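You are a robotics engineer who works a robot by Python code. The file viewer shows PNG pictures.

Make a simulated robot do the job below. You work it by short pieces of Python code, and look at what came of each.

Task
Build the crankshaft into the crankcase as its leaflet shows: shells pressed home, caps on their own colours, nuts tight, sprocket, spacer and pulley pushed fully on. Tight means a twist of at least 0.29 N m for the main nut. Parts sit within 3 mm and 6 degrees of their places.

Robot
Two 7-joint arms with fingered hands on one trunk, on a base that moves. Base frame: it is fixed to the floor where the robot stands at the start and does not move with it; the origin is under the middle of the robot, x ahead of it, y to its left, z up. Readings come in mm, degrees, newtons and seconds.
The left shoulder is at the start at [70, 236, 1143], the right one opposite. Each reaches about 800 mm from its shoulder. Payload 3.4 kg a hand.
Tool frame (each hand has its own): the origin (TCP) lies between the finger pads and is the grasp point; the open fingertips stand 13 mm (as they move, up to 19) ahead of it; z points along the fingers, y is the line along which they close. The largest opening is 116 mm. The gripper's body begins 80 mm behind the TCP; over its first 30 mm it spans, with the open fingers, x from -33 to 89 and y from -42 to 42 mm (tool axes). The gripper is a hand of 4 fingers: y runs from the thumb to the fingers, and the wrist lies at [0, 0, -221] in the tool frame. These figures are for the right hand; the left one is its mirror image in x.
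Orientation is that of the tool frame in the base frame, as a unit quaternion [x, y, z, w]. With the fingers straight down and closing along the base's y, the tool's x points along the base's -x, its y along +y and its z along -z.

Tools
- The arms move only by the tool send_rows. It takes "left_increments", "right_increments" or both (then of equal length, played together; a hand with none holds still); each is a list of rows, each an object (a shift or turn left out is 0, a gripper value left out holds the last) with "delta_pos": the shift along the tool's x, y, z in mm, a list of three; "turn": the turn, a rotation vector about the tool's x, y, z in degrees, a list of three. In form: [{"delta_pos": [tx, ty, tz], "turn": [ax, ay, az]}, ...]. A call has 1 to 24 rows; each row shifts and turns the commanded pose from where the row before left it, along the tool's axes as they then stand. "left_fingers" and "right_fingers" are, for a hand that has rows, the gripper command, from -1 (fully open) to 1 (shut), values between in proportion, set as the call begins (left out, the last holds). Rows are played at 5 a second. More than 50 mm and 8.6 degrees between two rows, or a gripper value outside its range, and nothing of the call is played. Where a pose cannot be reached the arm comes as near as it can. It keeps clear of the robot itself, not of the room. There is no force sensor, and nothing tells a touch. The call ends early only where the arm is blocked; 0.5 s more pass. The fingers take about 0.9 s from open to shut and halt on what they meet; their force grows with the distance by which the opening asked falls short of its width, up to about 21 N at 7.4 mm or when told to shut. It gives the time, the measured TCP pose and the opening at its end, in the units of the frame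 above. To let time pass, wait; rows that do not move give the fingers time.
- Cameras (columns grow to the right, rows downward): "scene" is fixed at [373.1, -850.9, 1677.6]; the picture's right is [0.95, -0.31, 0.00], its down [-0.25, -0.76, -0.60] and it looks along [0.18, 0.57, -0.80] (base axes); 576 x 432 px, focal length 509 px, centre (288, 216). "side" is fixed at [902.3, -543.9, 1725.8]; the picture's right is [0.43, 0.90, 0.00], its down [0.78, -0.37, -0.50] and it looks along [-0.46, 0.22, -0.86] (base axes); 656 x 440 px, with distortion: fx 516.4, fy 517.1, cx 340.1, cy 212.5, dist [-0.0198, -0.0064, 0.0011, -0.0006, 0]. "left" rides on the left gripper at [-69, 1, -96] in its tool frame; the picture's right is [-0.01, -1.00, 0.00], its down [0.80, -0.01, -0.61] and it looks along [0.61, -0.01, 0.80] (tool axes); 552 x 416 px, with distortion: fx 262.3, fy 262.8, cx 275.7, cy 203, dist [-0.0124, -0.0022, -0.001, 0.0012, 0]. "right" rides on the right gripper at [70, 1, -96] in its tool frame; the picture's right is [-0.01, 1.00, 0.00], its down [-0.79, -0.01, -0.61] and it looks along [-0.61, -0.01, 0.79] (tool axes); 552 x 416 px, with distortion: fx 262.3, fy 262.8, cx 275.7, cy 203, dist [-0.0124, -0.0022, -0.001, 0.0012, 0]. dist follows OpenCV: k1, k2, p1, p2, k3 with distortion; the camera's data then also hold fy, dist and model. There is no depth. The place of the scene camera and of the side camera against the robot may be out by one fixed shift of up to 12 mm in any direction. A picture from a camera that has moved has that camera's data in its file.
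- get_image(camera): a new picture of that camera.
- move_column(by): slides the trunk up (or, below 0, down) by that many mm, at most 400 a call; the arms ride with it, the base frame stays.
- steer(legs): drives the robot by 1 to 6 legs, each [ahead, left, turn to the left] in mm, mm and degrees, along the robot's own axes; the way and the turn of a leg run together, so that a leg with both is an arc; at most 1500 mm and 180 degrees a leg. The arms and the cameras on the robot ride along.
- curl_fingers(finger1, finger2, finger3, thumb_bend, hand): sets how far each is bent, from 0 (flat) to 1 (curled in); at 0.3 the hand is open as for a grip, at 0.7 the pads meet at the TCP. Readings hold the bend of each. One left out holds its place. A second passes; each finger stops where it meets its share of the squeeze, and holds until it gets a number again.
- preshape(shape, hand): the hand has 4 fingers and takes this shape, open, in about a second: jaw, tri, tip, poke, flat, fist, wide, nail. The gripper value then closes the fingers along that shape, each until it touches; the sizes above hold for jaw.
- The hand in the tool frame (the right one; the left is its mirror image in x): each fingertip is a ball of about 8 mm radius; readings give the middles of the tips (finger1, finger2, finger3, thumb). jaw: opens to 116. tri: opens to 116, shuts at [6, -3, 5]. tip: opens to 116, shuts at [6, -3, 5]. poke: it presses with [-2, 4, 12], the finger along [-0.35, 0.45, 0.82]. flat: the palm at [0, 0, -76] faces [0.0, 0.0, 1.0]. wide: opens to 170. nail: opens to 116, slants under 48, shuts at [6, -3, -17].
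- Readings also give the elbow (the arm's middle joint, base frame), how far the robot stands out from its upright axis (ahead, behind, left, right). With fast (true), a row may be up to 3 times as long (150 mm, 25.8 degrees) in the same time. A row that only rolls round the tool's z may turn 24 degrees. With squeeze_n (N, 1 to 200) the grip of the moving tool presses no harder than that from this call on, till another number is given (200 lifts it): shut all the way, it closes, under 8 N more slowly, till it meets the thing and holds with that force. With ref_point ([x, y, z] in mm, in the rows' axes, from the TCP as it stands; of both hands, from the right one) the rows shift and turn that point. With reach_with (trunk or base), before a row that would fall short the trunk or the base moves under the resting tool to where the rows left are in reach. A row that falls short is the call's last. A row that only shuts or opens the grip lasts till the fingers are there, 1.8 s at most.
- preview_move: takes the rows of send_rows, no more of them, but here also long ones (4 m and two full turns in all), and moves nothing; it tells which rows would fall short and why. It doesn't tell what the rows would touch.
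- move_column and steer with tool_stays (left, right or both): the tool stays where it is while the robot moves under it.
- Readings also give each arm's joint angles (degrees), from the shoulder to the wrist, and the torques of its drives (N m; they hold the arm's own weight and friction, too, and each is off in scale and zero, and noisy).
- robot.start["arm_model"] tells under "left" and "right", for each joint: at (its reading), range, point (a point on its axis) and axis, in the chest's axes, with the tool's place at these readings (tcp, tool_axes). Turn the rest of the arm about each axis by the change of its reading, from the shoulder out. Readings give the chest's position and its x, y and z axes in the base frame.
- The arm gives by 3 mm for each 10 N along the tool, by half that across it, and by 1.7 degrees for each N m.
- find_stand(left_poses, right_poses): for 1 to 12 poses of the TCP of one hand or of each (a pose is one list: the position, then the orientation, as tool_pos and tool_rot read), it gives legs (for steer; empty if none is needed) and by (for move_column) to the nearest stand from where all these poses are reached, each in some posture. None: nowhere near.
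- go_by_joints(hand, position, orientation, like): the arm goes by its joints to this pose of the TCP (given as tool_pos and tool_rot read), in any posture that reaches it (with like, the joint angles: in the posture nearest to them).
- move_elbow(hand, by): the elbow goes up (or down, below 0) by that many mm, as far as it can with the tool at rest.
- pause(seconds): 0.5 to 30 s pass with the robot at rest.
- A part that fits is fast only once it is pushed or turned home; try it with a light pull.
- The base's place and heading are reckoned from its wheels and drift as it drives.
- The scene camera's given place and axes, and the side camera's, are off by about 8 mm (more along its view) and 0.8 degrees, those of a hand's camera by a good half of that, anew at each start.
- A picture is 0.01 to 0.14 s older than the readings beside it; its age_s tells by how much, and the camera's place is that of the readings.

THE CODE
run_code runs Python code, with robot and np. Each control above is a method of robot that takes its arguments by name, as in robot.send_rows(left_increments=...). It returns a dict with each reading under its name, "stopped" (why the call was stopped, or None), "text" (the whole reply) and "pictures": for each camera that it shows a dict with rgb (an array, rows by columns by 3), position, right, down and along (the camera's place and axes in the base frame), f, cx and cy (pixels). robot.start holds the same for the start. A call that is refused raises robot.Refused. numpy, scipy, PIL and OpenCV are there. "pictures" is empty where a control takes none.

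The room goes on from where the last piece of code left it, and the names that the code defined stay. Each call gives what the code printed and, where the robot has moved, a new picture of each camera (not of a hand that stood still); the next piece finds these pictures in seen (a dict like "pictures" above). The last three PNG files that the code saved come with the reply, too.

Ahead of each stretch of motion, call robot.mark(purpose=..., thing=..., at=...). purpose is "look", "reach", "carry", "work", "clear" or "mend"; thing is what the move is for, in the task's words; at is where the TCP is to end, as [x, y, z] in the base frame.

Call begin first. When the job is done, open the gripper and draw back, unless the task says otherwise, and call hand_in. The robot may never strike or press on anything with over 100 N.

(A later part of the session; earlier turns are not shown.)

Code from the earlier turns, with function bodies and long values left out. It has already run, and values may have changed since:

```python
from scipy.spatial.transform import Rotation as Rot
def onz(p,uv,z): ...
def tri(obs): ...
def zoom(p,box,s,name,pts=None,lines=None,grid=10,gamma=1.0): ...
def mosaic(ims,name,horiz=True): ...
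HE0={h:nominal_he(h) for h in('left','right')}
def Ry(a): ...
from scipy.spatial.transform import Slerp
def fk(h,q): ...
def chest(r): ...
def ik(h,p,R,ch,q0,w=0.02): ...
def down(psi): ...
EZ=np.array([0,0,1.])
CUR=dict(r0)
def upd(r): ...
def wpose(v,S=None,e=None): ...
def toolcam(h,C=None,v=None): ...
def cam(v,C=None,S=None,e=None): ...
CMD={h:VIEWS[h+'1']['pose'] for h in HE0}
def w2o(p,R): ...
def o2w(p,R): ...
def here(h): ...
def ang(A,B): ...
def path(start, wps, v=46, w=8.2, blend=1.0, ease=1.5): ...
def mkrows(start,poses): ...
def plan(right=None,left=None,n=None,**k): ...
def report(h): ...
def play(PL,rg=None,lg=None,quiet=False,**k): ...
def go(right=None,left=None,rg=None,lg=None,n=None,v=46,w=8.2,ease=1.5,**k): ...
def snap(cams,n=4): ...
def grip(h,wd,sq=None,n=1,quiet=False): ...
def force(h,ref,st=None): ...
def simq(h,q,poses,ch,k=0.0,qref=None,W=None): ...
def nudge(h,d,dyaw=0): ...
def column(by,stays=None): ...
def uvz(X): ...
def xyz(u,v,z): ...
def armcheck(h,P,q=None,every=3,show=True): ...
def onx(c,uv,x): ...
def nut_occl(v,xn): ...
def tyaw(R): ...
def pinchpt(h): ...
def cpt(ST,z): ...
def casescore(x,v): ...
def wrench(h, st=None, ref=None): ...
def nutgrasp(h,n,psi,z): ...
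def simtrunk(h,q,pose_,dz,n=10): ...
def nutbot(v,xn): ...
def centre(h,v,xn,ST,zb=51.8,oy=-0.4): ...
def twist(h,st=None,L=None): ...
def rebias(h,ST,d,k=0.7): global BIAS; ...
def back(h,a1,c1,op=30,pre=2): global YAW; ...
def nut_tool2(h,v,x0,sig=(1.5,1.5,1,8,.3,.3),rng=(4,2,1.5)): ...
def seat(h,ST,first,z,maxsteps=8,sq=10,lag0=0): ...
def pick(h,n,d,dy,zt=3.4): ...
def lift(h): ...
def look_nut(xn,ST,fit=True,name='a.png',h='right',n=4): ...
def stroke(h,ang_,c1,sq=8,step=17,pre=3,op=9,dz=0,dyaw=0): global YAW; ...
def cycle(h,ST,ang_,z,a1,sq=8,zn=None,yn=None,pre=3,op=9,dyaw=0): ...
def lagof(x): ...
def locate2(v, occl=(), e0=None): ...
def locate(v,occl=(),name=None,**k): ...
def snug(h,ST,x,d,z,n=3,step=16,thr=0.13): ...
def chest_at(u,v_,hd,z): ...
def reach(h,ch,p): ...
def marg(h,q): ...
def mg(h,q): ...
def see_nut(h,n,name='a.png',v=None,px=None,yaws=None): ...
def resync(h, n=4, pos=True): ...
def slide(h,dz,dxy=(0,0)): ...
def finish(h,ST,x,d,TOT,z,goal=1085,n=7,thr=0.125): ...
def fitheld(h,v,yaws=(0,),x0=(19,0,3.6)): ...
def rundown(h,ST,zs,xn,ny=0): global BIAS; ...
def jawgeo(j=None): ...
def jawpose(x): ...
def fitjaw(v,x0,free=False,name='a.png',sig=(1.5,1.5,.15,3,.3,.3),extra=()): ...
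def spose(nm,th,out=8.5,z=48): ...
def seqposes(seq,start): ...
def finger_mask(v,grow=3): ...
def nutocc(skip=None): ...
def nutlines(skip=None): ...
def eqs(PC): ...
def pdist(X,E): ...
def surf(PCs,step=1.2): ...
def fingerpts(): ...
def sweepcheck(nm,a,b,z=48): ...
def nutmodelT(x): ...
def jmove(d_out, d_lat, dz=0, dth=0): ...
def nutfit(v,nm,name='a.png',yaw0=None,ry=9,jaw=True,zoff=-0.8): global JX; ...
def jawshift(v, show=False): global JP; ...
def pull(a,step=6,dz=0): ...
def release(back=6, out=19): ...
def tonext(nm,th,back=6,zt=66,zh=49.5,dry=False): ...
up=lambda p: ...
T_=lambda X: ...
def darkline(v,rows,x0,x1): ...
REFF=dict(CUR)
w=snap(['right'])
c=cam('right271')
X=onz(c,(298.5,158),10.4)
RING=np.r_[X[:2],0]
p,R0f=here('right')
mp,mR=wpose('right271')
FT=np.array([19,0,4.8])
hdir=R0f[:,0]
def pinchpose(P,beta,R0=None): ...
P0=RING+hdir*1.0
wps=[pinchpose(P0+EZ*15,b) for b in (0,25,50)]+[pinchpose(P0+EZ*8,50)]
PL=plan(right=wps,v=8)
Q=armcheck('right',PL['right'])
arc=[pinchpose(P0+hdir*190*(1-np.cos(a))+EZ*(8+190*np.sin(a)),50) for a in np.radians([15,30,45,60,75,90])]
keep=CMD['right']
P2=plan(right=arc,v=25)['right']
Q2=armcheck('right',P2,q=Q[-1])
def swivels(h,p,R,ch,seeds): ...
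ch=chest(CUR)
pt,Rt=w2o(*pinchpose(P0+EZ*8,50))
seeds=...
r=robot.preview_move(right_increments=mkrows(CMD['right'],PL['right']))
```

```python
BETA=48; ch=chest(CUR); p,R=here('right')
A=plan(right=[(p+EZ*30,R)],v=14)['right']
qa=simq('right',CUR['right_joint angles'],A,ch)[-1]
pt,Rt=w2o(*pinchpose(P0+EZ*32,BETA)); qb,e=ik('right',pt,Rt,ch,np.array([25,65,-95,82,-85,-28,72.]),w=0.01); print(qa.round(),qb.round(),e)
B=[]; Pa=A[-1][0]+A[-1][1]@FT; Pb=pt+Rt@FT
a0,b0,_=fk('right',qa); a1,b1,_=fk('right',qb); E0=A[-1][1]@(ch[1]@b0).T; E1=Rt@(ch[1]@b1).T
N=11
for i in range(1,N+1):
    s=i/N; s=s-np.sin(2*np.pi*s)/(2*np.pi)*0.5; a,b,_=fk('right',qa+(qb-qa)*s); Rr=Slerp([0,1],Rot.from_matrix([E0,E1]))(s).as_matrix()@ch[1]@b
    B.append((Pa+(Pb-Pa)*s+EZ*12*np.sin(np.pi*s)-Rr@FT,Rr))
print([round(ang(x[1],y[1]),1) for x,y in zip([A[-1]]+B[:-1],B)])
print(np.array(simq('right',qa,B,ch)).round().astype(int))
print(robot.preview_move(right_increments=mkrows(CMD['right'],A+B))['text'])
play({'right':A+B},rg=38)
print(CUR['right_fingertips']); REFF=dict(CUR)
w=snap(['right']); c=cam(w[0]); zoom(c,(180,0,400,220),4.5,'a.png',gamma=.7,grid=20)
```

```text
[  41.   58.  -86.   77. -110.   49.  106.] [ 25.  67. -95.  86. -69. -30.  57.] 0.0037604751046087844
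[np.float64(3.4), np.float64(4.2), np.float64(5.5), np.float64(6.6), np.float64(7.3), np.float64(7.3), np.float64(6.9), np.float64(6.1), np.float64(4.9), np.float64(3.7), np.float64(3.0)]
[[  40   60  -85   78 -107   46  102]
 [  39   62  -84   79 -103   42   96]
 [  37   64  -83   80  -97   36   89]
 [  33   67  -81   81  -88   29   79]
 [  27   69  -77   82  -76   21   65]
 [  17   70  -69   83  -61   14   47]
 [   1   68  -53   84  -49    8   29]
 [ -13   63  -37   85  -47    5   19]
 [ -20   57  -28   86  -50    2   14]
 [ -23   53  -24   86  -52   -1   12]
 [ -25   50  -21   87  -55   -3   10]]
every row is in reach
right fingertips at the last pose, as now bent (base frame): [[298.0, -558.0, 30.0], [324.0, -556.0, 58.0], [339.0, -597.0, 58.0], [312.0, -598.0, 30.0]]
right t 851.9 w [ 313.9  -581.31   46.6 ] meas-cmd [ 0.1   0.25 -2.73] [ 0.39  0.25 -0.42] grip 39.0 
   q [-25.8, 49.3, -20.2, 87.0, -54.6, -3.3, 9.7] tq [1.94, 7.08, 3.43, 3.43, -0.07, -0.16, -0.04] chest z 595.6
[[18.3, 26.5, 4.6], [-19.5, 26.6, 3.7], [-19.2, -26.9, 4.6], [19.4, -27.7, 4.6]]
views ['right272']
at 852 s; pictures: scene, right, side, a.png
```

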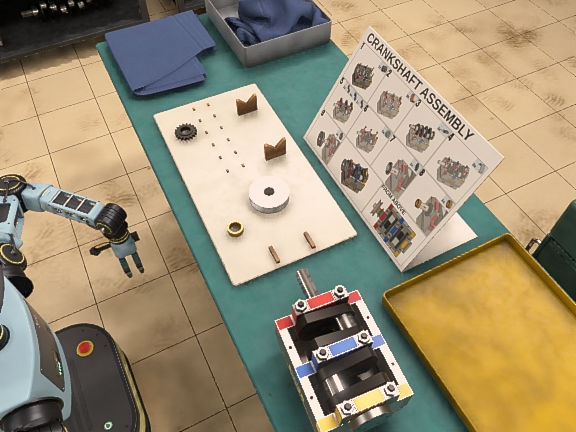

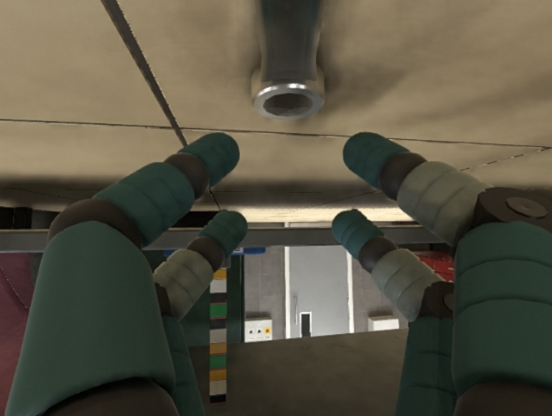

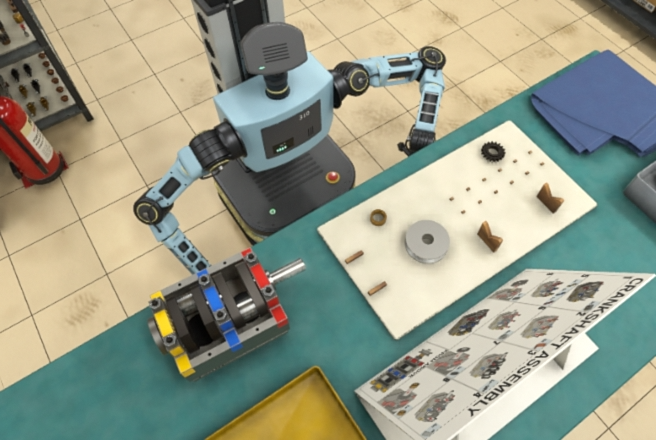

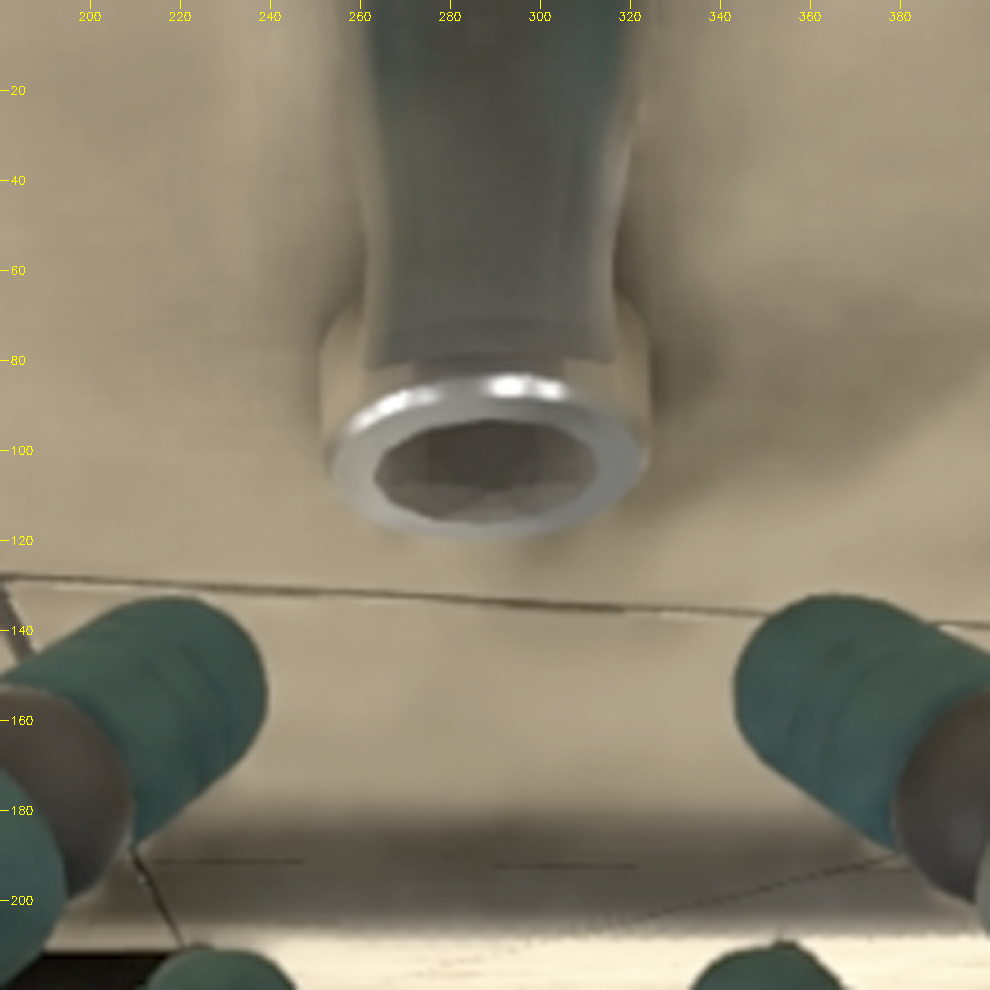

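```python
c=cam('right272'); tp,tR=wpose('right272'); Pn=tp+tR@FT
for z in (9.4,10.4,11.4):
    X=onz(c,(288,105.3),z); print(z,X,np.linalg.norm(onz(c,(252.5,105.5),z)-onz(c,(324,103),z)).round(1))
print(tri([(cam('right271'),(298.5,158)),(c,(288,105.3))]),'pinch now',Pn,'ring before',RING,'camera z',c['position'][2])
p,R=here('right'); Pc=p+R@FT; print('cmd pinch',Pc)
```

```text
9.4 [ 308.87 -583.83    9.4 ] 28.0
10.4 [ 306.92 -584.61   10.4 ] 27.4
11.4 [ 304.97 -585.39   11.4 ] 26.8
(array([ 306.  , -584.68,   10.85]), [array([-0.7, -0. ]), array([0.7, 0. ])]) pinch now [ 304.71 -584.62   29.95] ring before [ 306.13 -584.3     0.  ] camera z 56.93838134763634
cmd pinch [ 305.18 -584.64   32.  ]
at 852 s; pictures: none, as the robot has not moved
```

```python
go(right=[(p+np.array([0.6,-0.3,-22.5]),R)],v=8,rg=33); force('right',REFF); print(CUR['right_fingertips'])
w=snap(['right']); tp,tR=wpose(w[0]); print('pinch',tp+tR@FT)
c=cam(w[0]); zoom(c,(200,90,380,220),5.5,'a.png',gamma=.7,grid=20)
```

```text
right t 853.3 w [ 312.7 -581.4   26.2] meas-cmd [-1.7   0.44 -0.63] [ 0.36  0.14 -0.33] grip 34.1 
   q [-24.5, 41.4, -15.7, 80.8, -58.6, 2.2, 6.0] tq [1.69, 6.29, 2.64, 2.82, 0.02, -0.11, -0.01] chest z 595.6
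   push on the world F [ 1.77  0.93 -4.93] M [ 0.08 -0.19 -0.05]
[[18.8, 24.1, 5.1], [-18.7, 23.7, 4.0], [-19.4, -24.3, 4.2], [19.1, -24.9, 4.4]]
views ['right273']
pinch [ 304.26 -583.49    9.11]
at 853 s; pictures: scene, right, side, a.png
```

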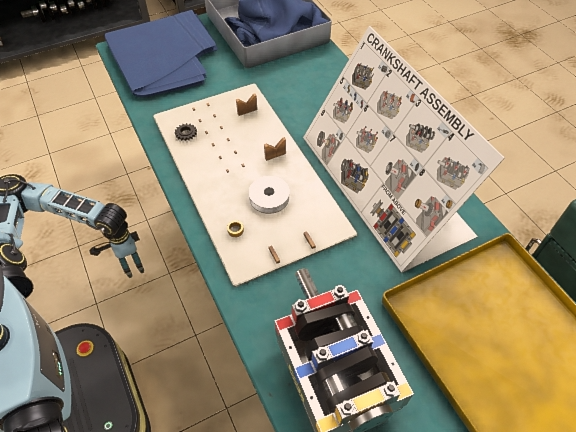

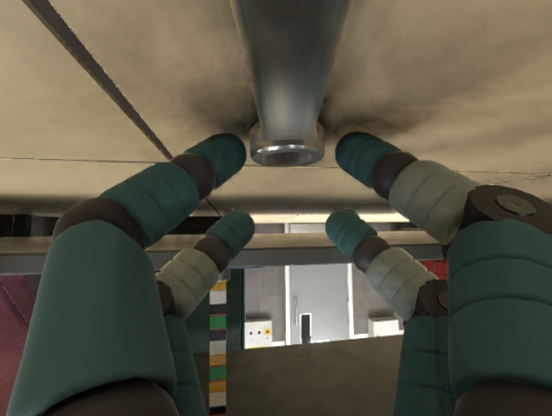

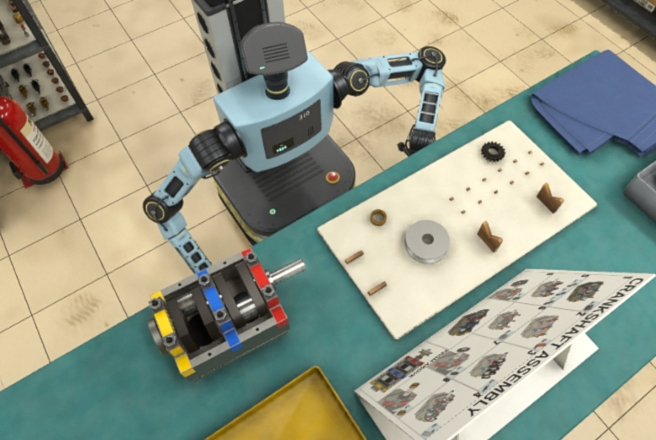

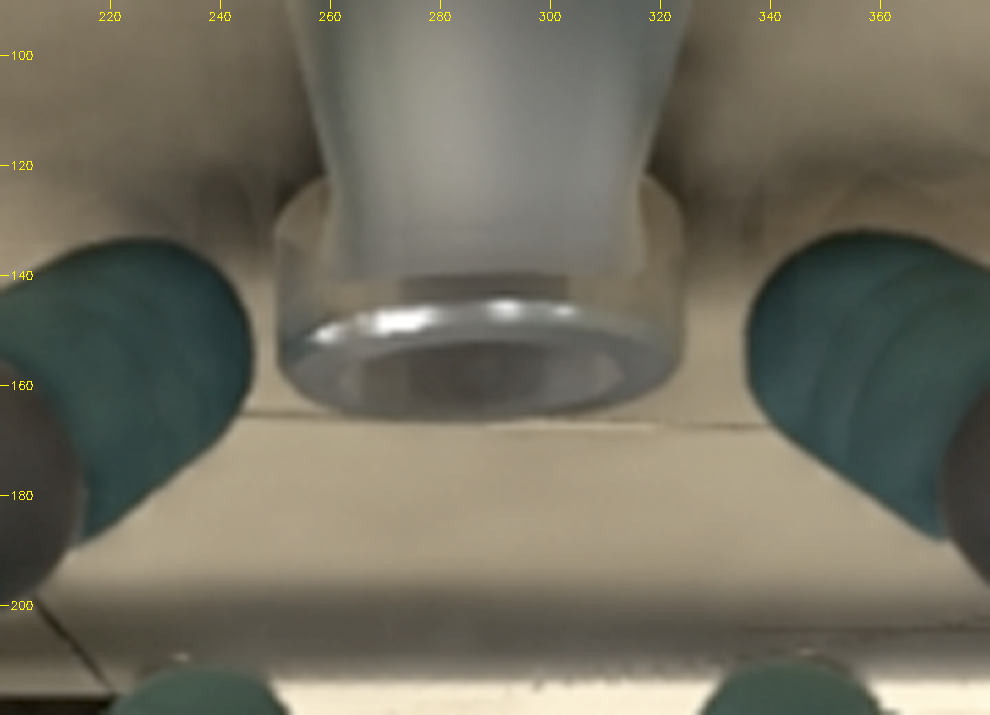

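```python
p,R=here('right')
go(right=[(p+R[:,1]*-1.0-EZ*0.8-hdir*0.5,R)],v=3,rg=0,squeeze_n=18,n=5); force('right',REFF); print(CUR['right_fingertips'])
w=snap(['right']); tp,tR=wpose(w[0]); print('pinch',tp+tR@FT)
c=cam(w[0]); zoom(c,(200,90,380,220),5.5,'a.png',gamma=.7,grid=20)
```

```text
right t 855.0 w [ 312.99 -581.9    26.1 ] meas-cmd [-2.22  0.7   0.07] [ 0.36  0.14 -0.33] grip 12.9 
   q [-24.3, 41.5, -15.8, 80.5, -58.6, 2.3, 6.0] tq [0.5, 6.02, 1.44, 1.39, 0.03, -0.1, 0.04] chest z 595.6
   push on the world F [ 2.73  1.05 -9.77] M [-0.02  0.11 -0.11]
[[18.9, 20.1, 5.0], [-19.7, 5.5, 5.0], [-19.2, -7.1, 5.1], [18.2, -17.9, 4.2]]
views ['right274']
pinch [ 304.58 -584.61    8.95]
at 855 s; pictures: scene, right, side, a.png
```

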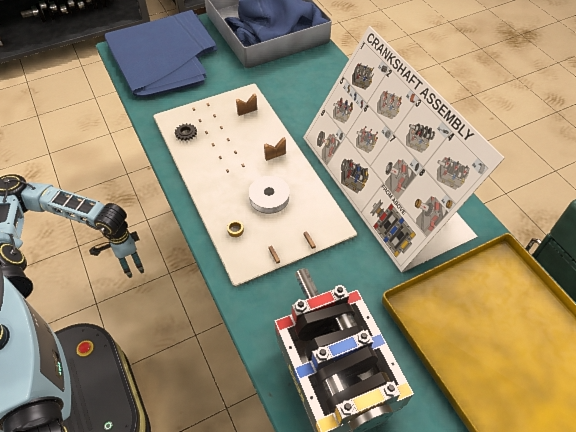

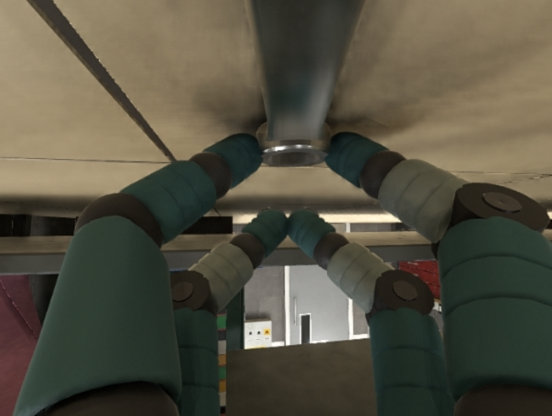

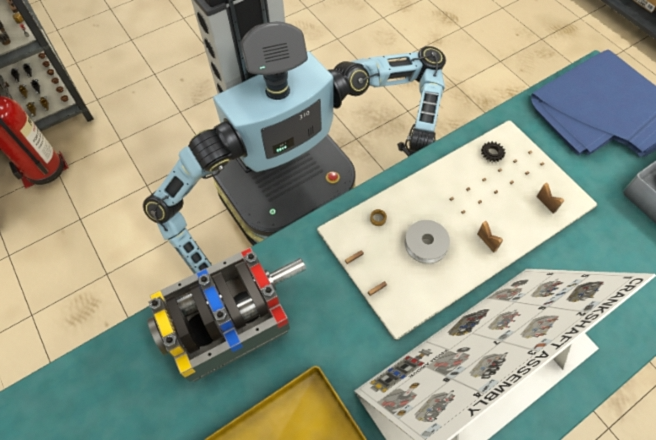

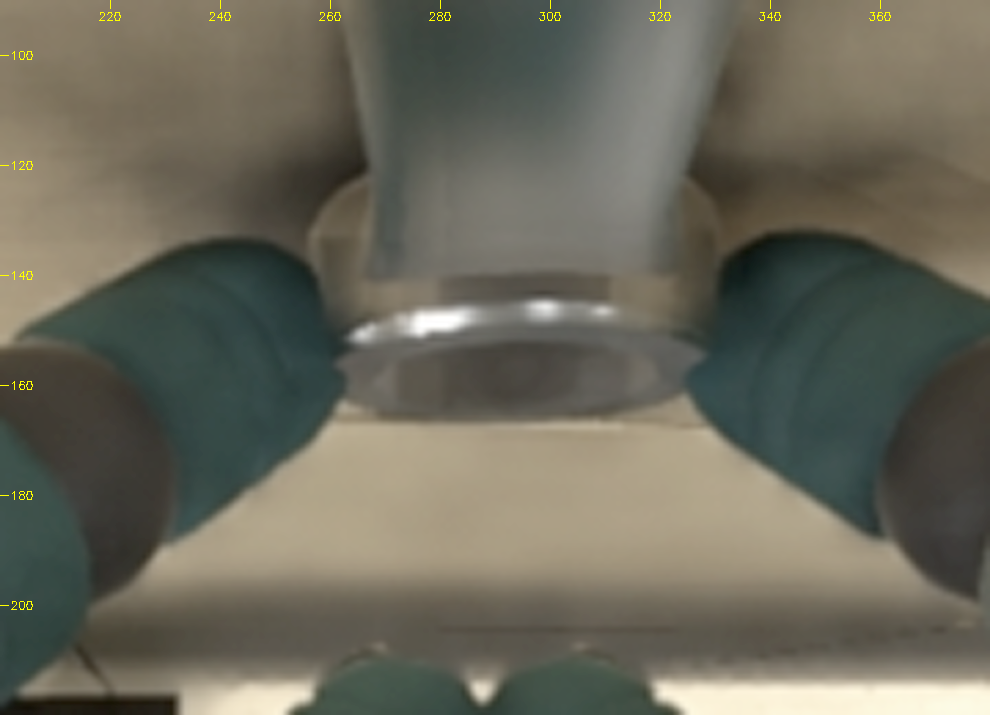

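```python
p,R=here('right')
go(right=[(p+EZ*30+hdir*2,R)],v=8); print(CUR['right_fingertips'])
w=snap(['right']); tp,tR=wpose(w[0]); print('pinch',tp+tR@FT)
c=cam(w[0]); zoom(c,(200,90,380,220),5.5,'a.png',gamma=.7,grid=20)
```

```text
right t 856.8 w [ 312.38 -582.79   54.1 ] meas-cmd [-0.95  0.5  -1.93] [ 0.36  0.14 -0.33] grip 12.9 
   q [-26.7, 50.9, -20.2, 88.6, -53.6, -4.2, 10.0] tq [2.08, 6.86, 3.72, 3.56, -0.05, -0.05, 0.03] chest z 595.5
[[18.9, 18.0, 3.5], [-20.0, 4.2, 4.4], [-19.7, -5.7, 3.8], [19.3, -15.9, 4.4]]
views ['right275']
pinch [ 304.35 -585.32   36.39]
at 857 s; pictures: scene, right, side, a.png
```

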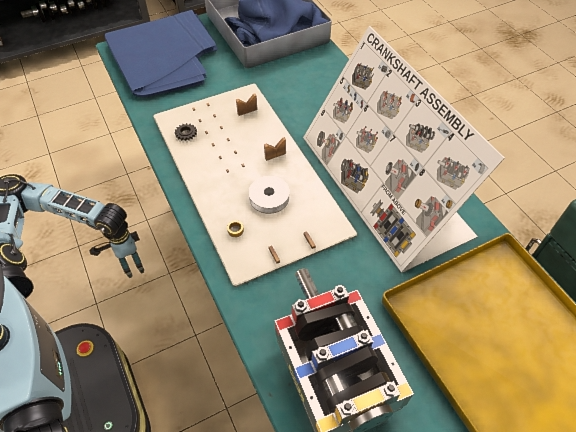

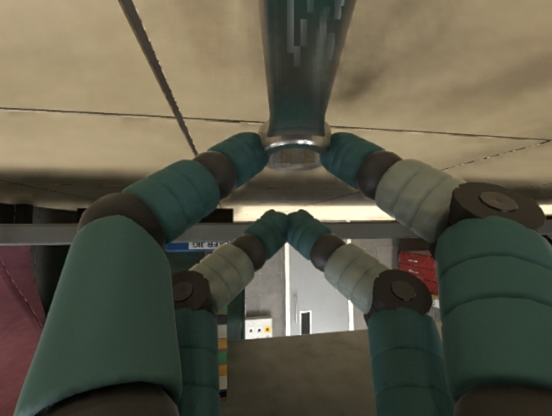

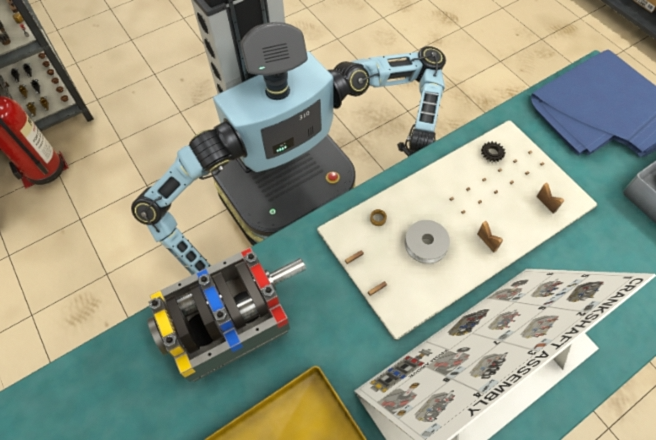

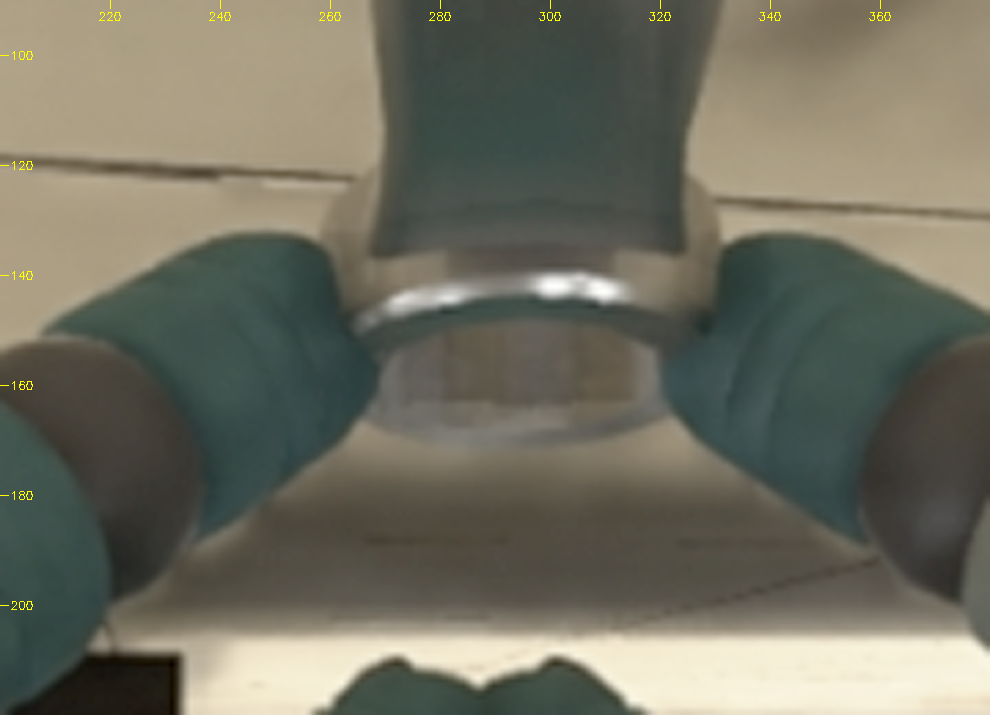

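```python
p,R=here('right')
PL=plan(right=[(p+EZ*70+hdir*18,R)],v=14); armcheck('right',PL['right']); play(PL); print(CUR['right_fingertips'])
w=snap(['right']); tp,tR=wpose(w[0]); print('pinch',tp+tR@FT)
c=cam(w[0]); zoom(c,(200,90,380,220),5.5,'a.png',gamma=.7,grid=20)
```

```text
0 [-27  53 -21  90 -52  -5  10] elbow [-130 -704  430] wrist [  74 -654  209] tcp [ 235 -619   60]
3 [-34  62 -18 100 -48 -10  13] elbow [-130 -729  469] wrist [  64 -656  246] tcp [ 225 -621   97]
6 [-44  68 -12 107 -47 -14  16] elbow [-128 -744  501] wrist [  57 -658  274] tcp [ 218 -623  126]
right t 858.9 w [ 295.83 -586.88  122.6 ] meas-cmd [-0.58  2.48 -3.43] [ 0.43  0.05 -0.44] grip 12.9 
   q [-43.5, 67.1, -11.8, 107.1, -46.4, -13.8, 15.0] tq [1.96, 6.57, 4.01, 3.18, -0.21, -0.17, 0.0] chest z 595.5
[[18.9, 18.0, 3.5], [-20.0, 4.2, 4.4], [-19.7, -5.7, 3.8], [18.0, -16.2, 4.3]]
views ['right276']
pinch [ 287.36 -590.26  105.22]
at 859 s; pictures: scene, right, side, a.png
```

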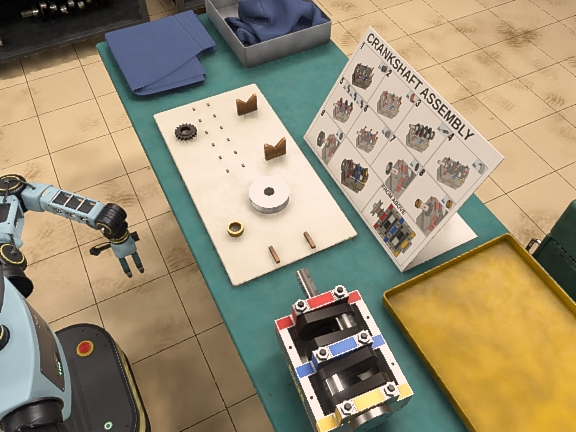

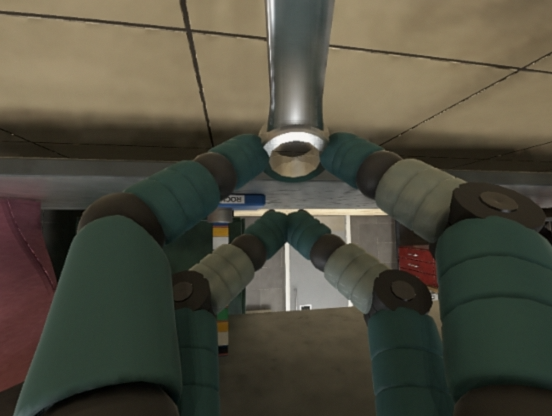

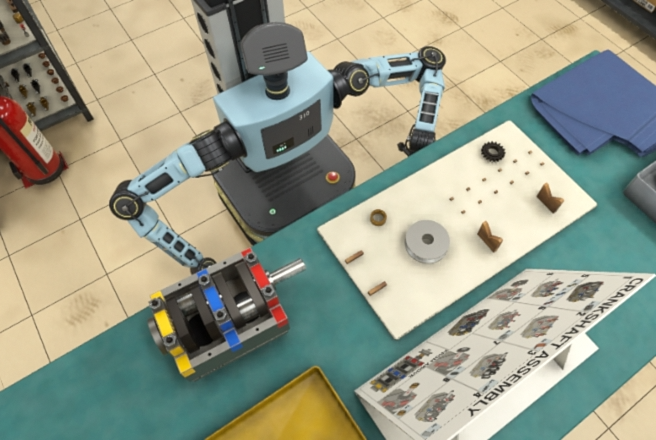

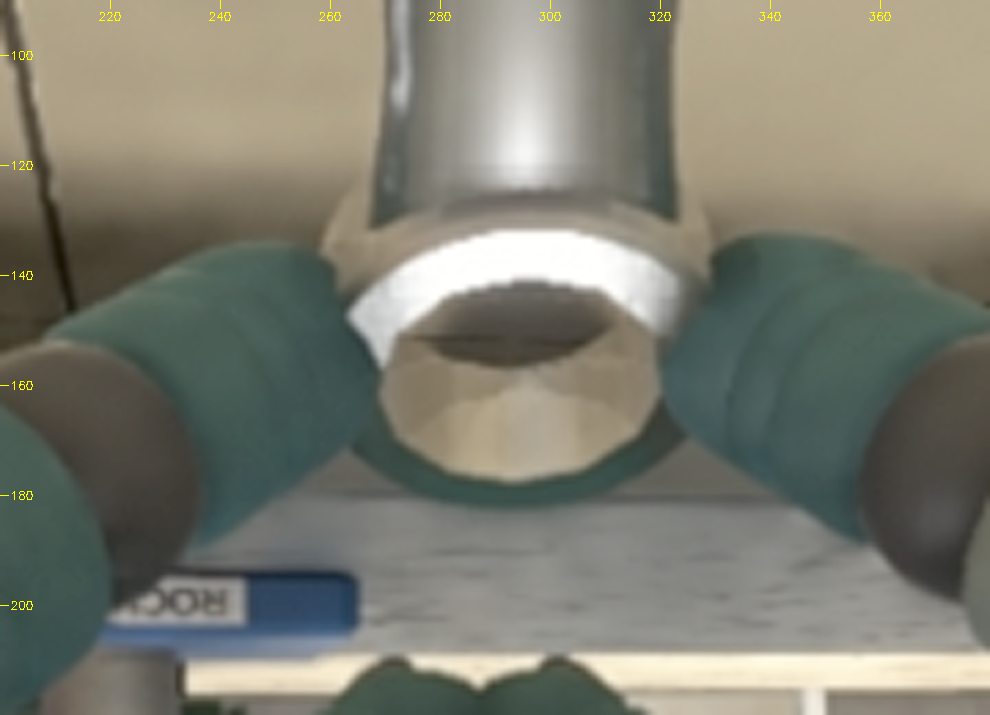

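```python
column(130); report('right'); print(CUR['right_fingertips'])
w=snap(['right']); tp,tR=wpose(w[0]); print('pinch',tp+tR@FT)
c=cam(w[0]); zoom(c,(200,90,380,220),5.5,'a.png',gamma=.7,grid=20)
```

```text
right t 861.2 w [ 297.43 -586.7   251.9 ] meas-cmd [ 1.02  2.68 -4.13] [ 0.51  0.17 -0.39] grip 11.9 
   q [-43.6, 67.4, -11.8, 107.3, -46.3, -13.9, 15.1] tq [2.46, 7.15, 4.06, 3.32, -0.15, -0.21, 0.04] chest z 724.5
[[18.8, 14.6, 2.9], [-20.0, 4.2, 4.4], [-19.7, -5.7, 3.8], [18.3, -14.2, 3.0]]
views ['right277']
pinch [ 288.49 -589.8   235.03]
at 861 s; pictures: scene, right, left, side, a.png
```

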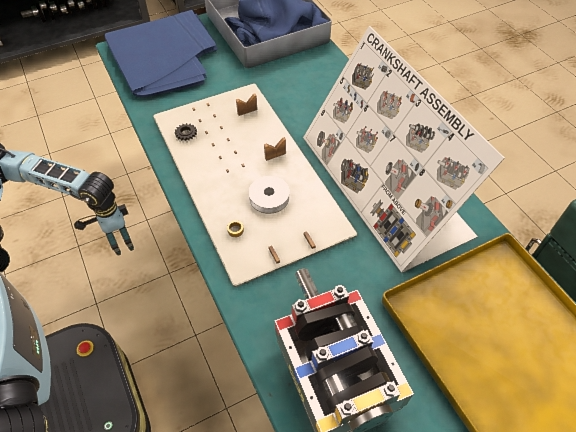

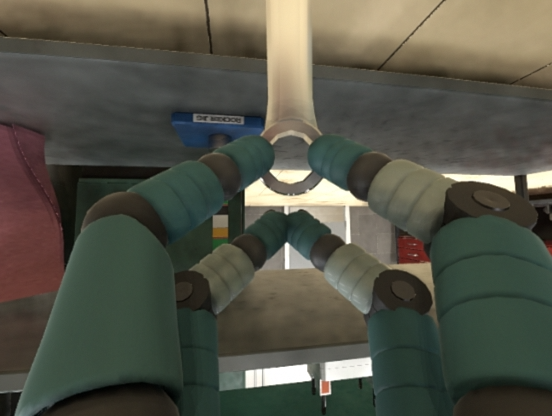

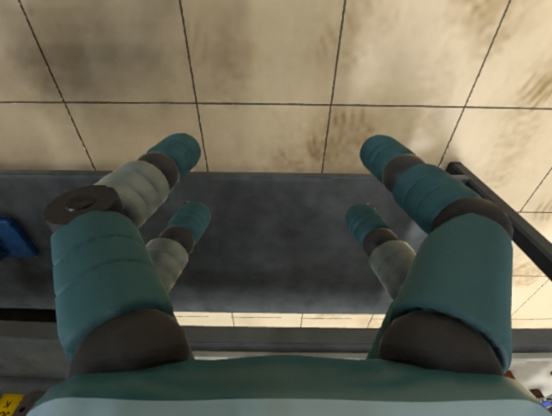

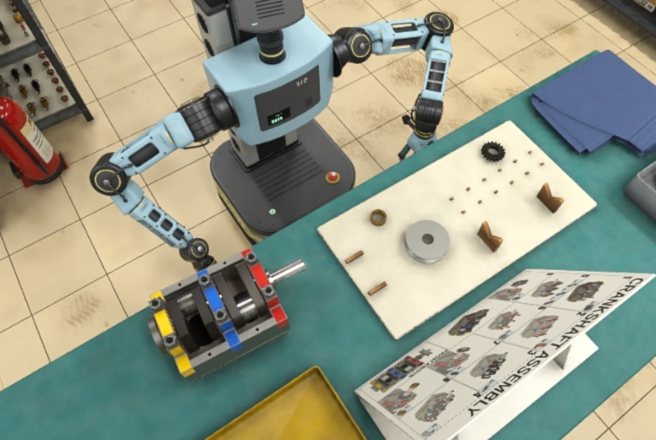

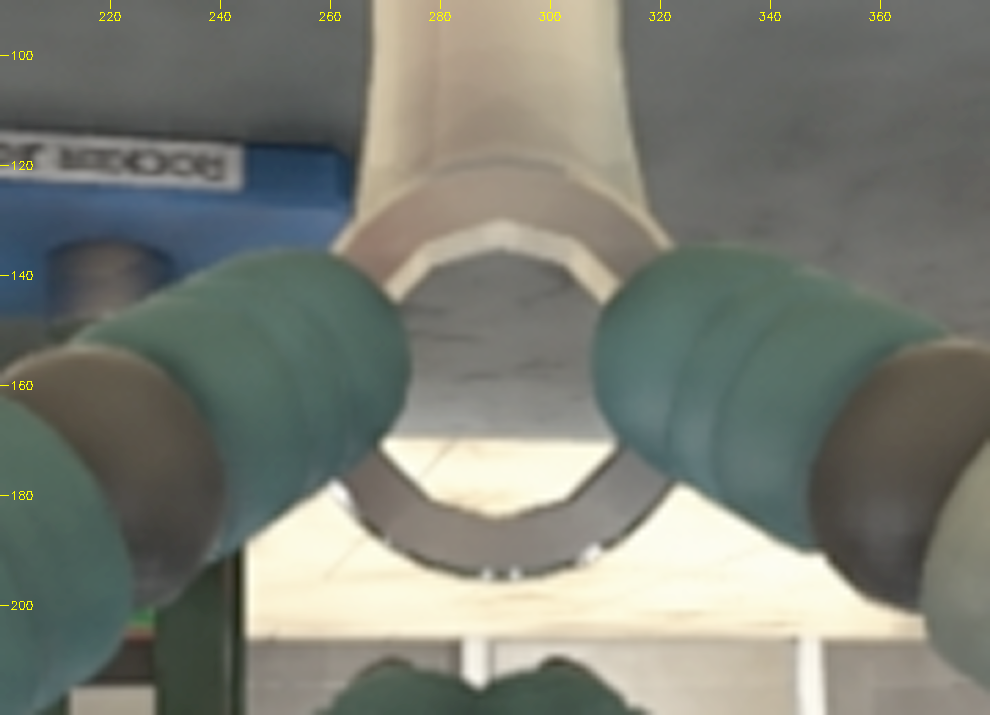

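```python
tc=toolcam('right',v='right277'); print(tc['position'],tc['f'] if 'f' in tc else '',HE0['right'][0])
c=cam('right270'); Ro=np.linalg.norm(onz(c,(251,154),9.6)-onz(c,(323,152),9.6))/2; Ri=np.linalg.norm(onz(c,(260,156),10.6)-onz(c,(312.5,156),10.6))/2; print('R',Ro,Ri)
c=cam('right277'); tp,tR=wpose('right277'); Pn=tp+tR@np.array([18.6,0,3.0]); n=-hdir
def onpl(c,uv,P,n):
    o=c['position']; d=onz(c,uv,0)-o; d/=np.linalg.norm(d); d*=np.sign(d@c['along']); return o+d*((P-o)@n)/(d@n)
for off in (-4,-2,0,2,4,6,8):
    P=Pn+n*off; a,b=onpl(c,(291,118.5),P,n),onpl(c,(291,195.3),P,n); a2,b2=onpl(c,(291,130),P,n),onpl(c,(290,184.5),P,n)
    print(off,'outer R %.2f inner R %.2f'%(np.linalg.norm(a-b)/2,np.linalg.norm(a2-b2)/2),'centre below the pinch %.1f'%(Pn[2]-(a[2]+b[2])/2))
w=snap(['right','left','side'],n=6); print(w, CUR['clock'])
zoom(cam(w[0]),(230,0,350,210),5,'a.png',gamma=.9,grid=20)
```

```text
[ 63.12  -4.72 -84.23] 262.3 [ 69.2    1.85 -94.9 ]
R 13.733804749461886 9.981714577287953
-4 outer R 13.76 inner R 9.76 centre below the pinch -1.0
-2 outer R 14.06 inner R 9.97 centre below the pinch -0.5
0 outer R 14.36 inner R 10.19 centre below the pinch 0.1
2 outer R 14.67 inner R 10.41 centre below the pinch 0.6
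4 outer R 14.97 inner R 10.62 centre below the pinch 1.1
6 outer R 15.27 inner R 10.84 centre below the pinch 1.7
8 outer R 15.58 inner R 11.05 centre below the pinch 2.2
views ['right278', 'left278', 'side278']
['right278', 'left278', 'side278'] 861.2
at 861 s; pictures: a.png
```

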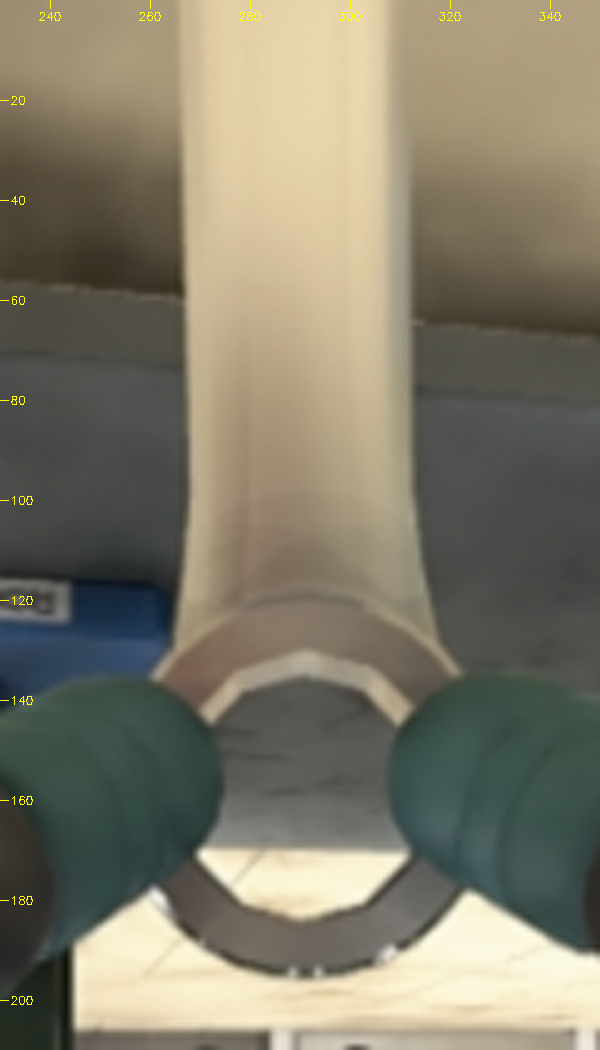

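```python
upd(robot.pause(seconds=3)); print(CUR['right_fingertips'])
w=snap(['right'],n=6)
mosaic([zoom(cam(v),(240,90,340,210),6,None,gamma=.9,grid=20) for v in ('right278',w[0])],'a.png')
```

```text
[[18.8, 14.6, 2.9], [-20.0, 4.2, 4.4], [-19.7, -5.7, 3.8], [18.3, -14.2, 3.0]]
views ['right279']
at 864 s; pictures: scene, side, a.png
```

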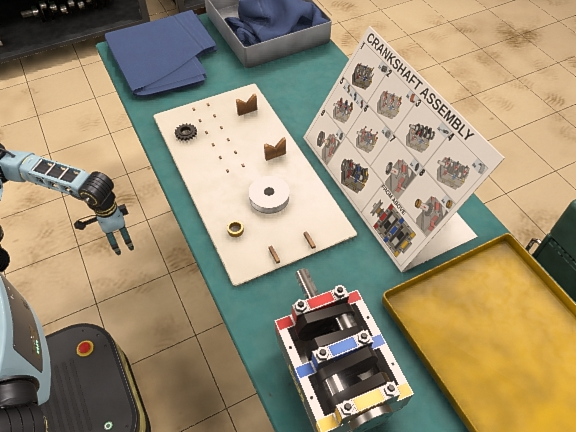

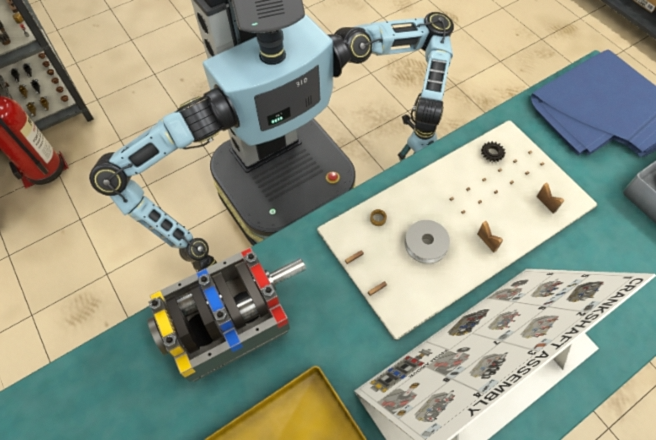

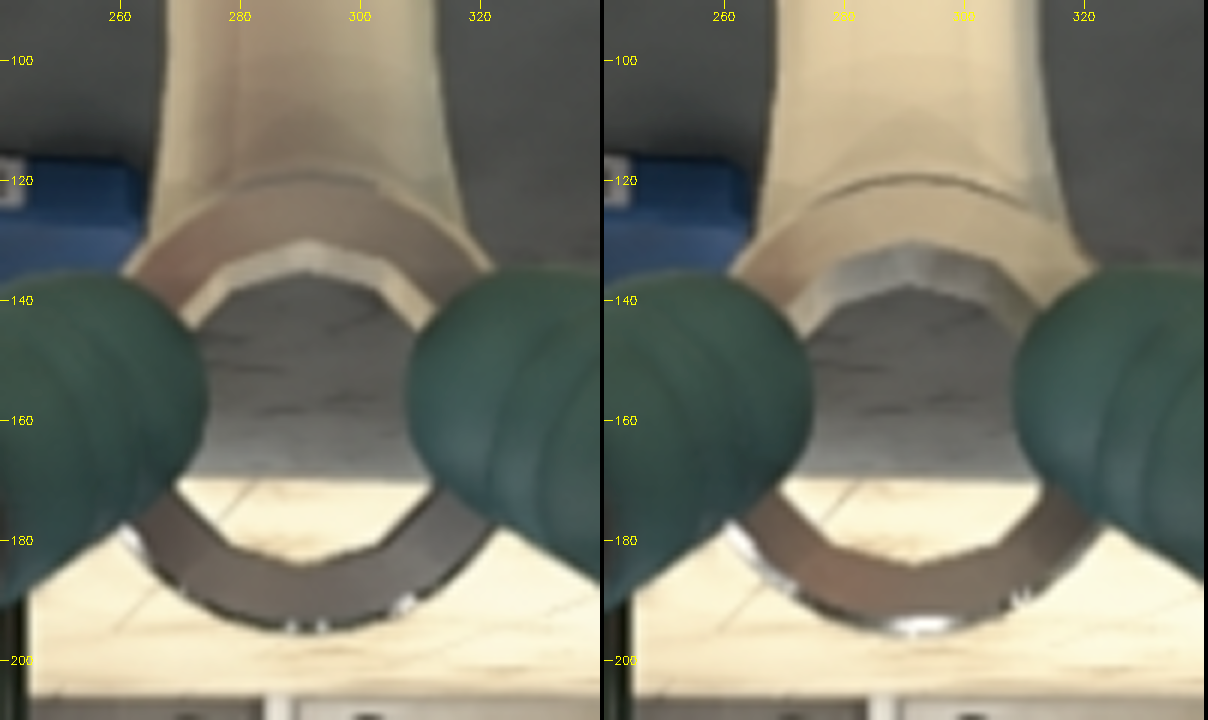

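```python
R74=down(7.4); FT=np.array([18.6,0,3.0])
def pp(u,v,z,beta=48,R0=None): return pinchpose(xyz(u,v,z),beta,R74 if R0 is None else R0)
def show(Q,ch,every=3):
    for i in sorted(set(list(range(0,len(Q),every))+[len(Q)-1])):
        a,b,Jl=fk('right',Q[i]); f=lambda p:uvz(ch[0]+ch[1]@p).round().astype(int)
        print('  ',i,Q[i].round().astype(int),'elbow',f(Jl[3][0]),'wrist',f(Jl[5][0]),'tcp',f(a))
def dense(start,wps,**k):
    f,N=path(start,wps,**k); return [f((i+1)/N) for i in range(N)]
chn=chest(CUR); chw=o2w(*chn); ZC=1425; dz=ZC-chw[0][2]
ch1=(chw[0]+EZ*dz,chw[1]); p,R=here('right'); st=(p+EZ*dz,R); print(uvz(st[0]+R@FT))
P1=dense(st,[pp(275,-480,1005),pp(400,-397,1030)],v=25); Q1=simq('right',CUR['right_joint angles'],P1,ch1); show(Q1,ch1)
ch2=(ch1[0]+220*ch1[1][:,0],ch1[1]); st=(P1[-1][0]+220*ch1[1][:,0],P1[-1][1])
P2=dense(st,[pp(640,-397,992)]+[pp(620-198*np.cos(a),-397,792+198*np.sin(a)) for a in np.radians([85,70,55,40,25,10,3])],v=25); Q2=simq('right',Q1[-1],P2,ch2); show(Q2,ch2)
P3=dense(P2[-1],[pp(423,-397,850),(xyz(520,-397,860),R74),(xyz(520,-397,807),R74)],v=25); Q3=simq('right',Q2[-1],P3,ch2); show(Q3,ch2)
```

```text
[ 208.01 -624.81  940.7 ]
   0 [-43  70 -13 109 -44 -16  14] elbow [-121 -746 1333] wrist [  60 -649 1108] tcp [ 221 -616  960]
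   3 [-24  69 -30 118 -22 -33  -3] elbow [ -96 -742 1316] wrist [  85 -577 1134] tcp [ 248 -558  986]
   6 [-11  58 -37 122 -12 -50 -17] elbow [ -82 -713 1264] wrist [ 112 -502 1161] tcp [ 277 -498 1013]
   9 [  3  45 -41 117  -7 -58 -27] elbow [ -46 -671 1222] wrist [ 163 -452 1177] tcp [ 327 -452 1029]
   12 [ 15  34 -44 106  -4 -61 -33] elbow [   3 -625 1202] wrist [ 222 -413 1189] tcp [ 386 -413 1041]
   14 [ 19  30 -45 101  -3 -62 -35] elbow [  23 -605 1199] wrist [ 246 -397 1194] tcp [ 410 -397 1046]
   0 [ 20  30 -45  99  -3 -60 -35] elbow [ 244 -595 1199] wrist [ 469 -390 1187] tcp [ 634 -390 1039]
   3 [ 16  30 -46  97  -7 -56 -32] elbow [ 228 -598 1193] wrist [ 454 -397 1153] tcp [ 618 -397 1005]
   6 [  5  34 -46 107 -16 -57 -25] elbow [ 182 -617 1190] wrist [ 386 -397 1136] tcp [ 550 -397  987]
   9 [ -4  35 -48 107 -27 -54 -17] elbow [ 144 -622 1189] wrist [ 328 -397 1096] tcp [ 492 -397  948]
   12 [ -9  32 -50  98 -40 -48  -6] elbow [ 120 -608 1182] wrist [ 287 -397 1039] tcp [ 452 -397  891]
   15 [ -9  25 -51  81 -53 -41   7] elbow [ 119 -578 1168] wrist [ 269 -397  974] tcp [ 433 -397  826]
   16 [ -8  24 -52  78 -55 -40   9] elbow [ 121 -574 1167] wrist [ 268 -397  966] tcp [ 432 -397  818]
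   0 [ -9  25 -51  81 -53 -41   7] elbow [ 119 -578 1168] wrist [ 268 -397  974] tcp [ 433 -397  826]
   3 [ -5  31 -51  95 -24 -49 -16] elbow [ 139 -605 1179] wrist [ 312 -397 1038] tcp [ 450 -397  865]
   6 [ 14  27 -51  84  17 -63 -42] elbow [ 219 -584 1184] wrist [ 434 -397 1075] tcp [ 492 -397  862]
   9 [ 28  15 -49  55  33 -68 -58] elbow [ 281 -526 1195] wrist [ 520 -397 1057] tcp [ 520 -397  836]
   11 [ 30  10 -50  43  33 -61 -62] elbow [ 289 -503 1197] wrist [ 520 -397 1028] tcp [ 520 -397  807]
at 864 s; pictures: none, as the robot has not moved
```

```python
robot.mark(purpose='mend',thing='carry the spanner back to its rests',at=[475,-335,818])
column(400); print(CUR['right_fingertips'],CUR['chest position'])
if abs(CUR['right_fingertips'][0][1]-CUR['right_fingertips'][3][1])>24:
    column(ZC-CUR['chest position'][2]); print(CUR['right_fingertips'])
report('right'); report('left')
w=snap(['right','side','scene'])
zoom(cam(w[0]),(200,90,380,220),5.5,'a.png',gamma=.7,grid=20)
```

```text
[[18.8, 14.6, 2.9], [-20.0, 4.2, 4.4], [-19.7, -5.7, 3.8], [18.2, -13.1, 2.6]] [-127.4, -279.7, 1125.6]
[[18.8, 14.6, 2.9], [-20.0, 4.2, 4.4], [-19.7, -5.7, 3.8], [18.2, -13.1, 2.6]]
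right t 874.0 w [ 296.33 -586.89  950.1 ] meas-cmd [-0.08  2.48 -5.33] [ 0.51  0.17 -0.39] grip 11.5 
   q [-44.2, 67.8, -11.3, 107.6, -46.0, -14.0, 15.2] tq [2.02, 7.32, 4.17, 3.47, -0.09, -0.29, 0.04] chest z 1422.1
left t 874.0 w [ 170.48   70.57 1151.4 ] meas-cmd [-0.35 -0.34 -3.  ] [-0.11 -0.01 -0.28] grip 69.9 
   q [34.5, 79.4, -42.2, 131.9, -101.3, 90.3, 137.8] tq [3.96, 8.41, 4.9, 2.17, 0.05, 0.05, -0.02] chest z 1422.1
views ['right280', 'side280', 'scene280']
at 874 s; pictures: scene, right, left, side, a.png
```

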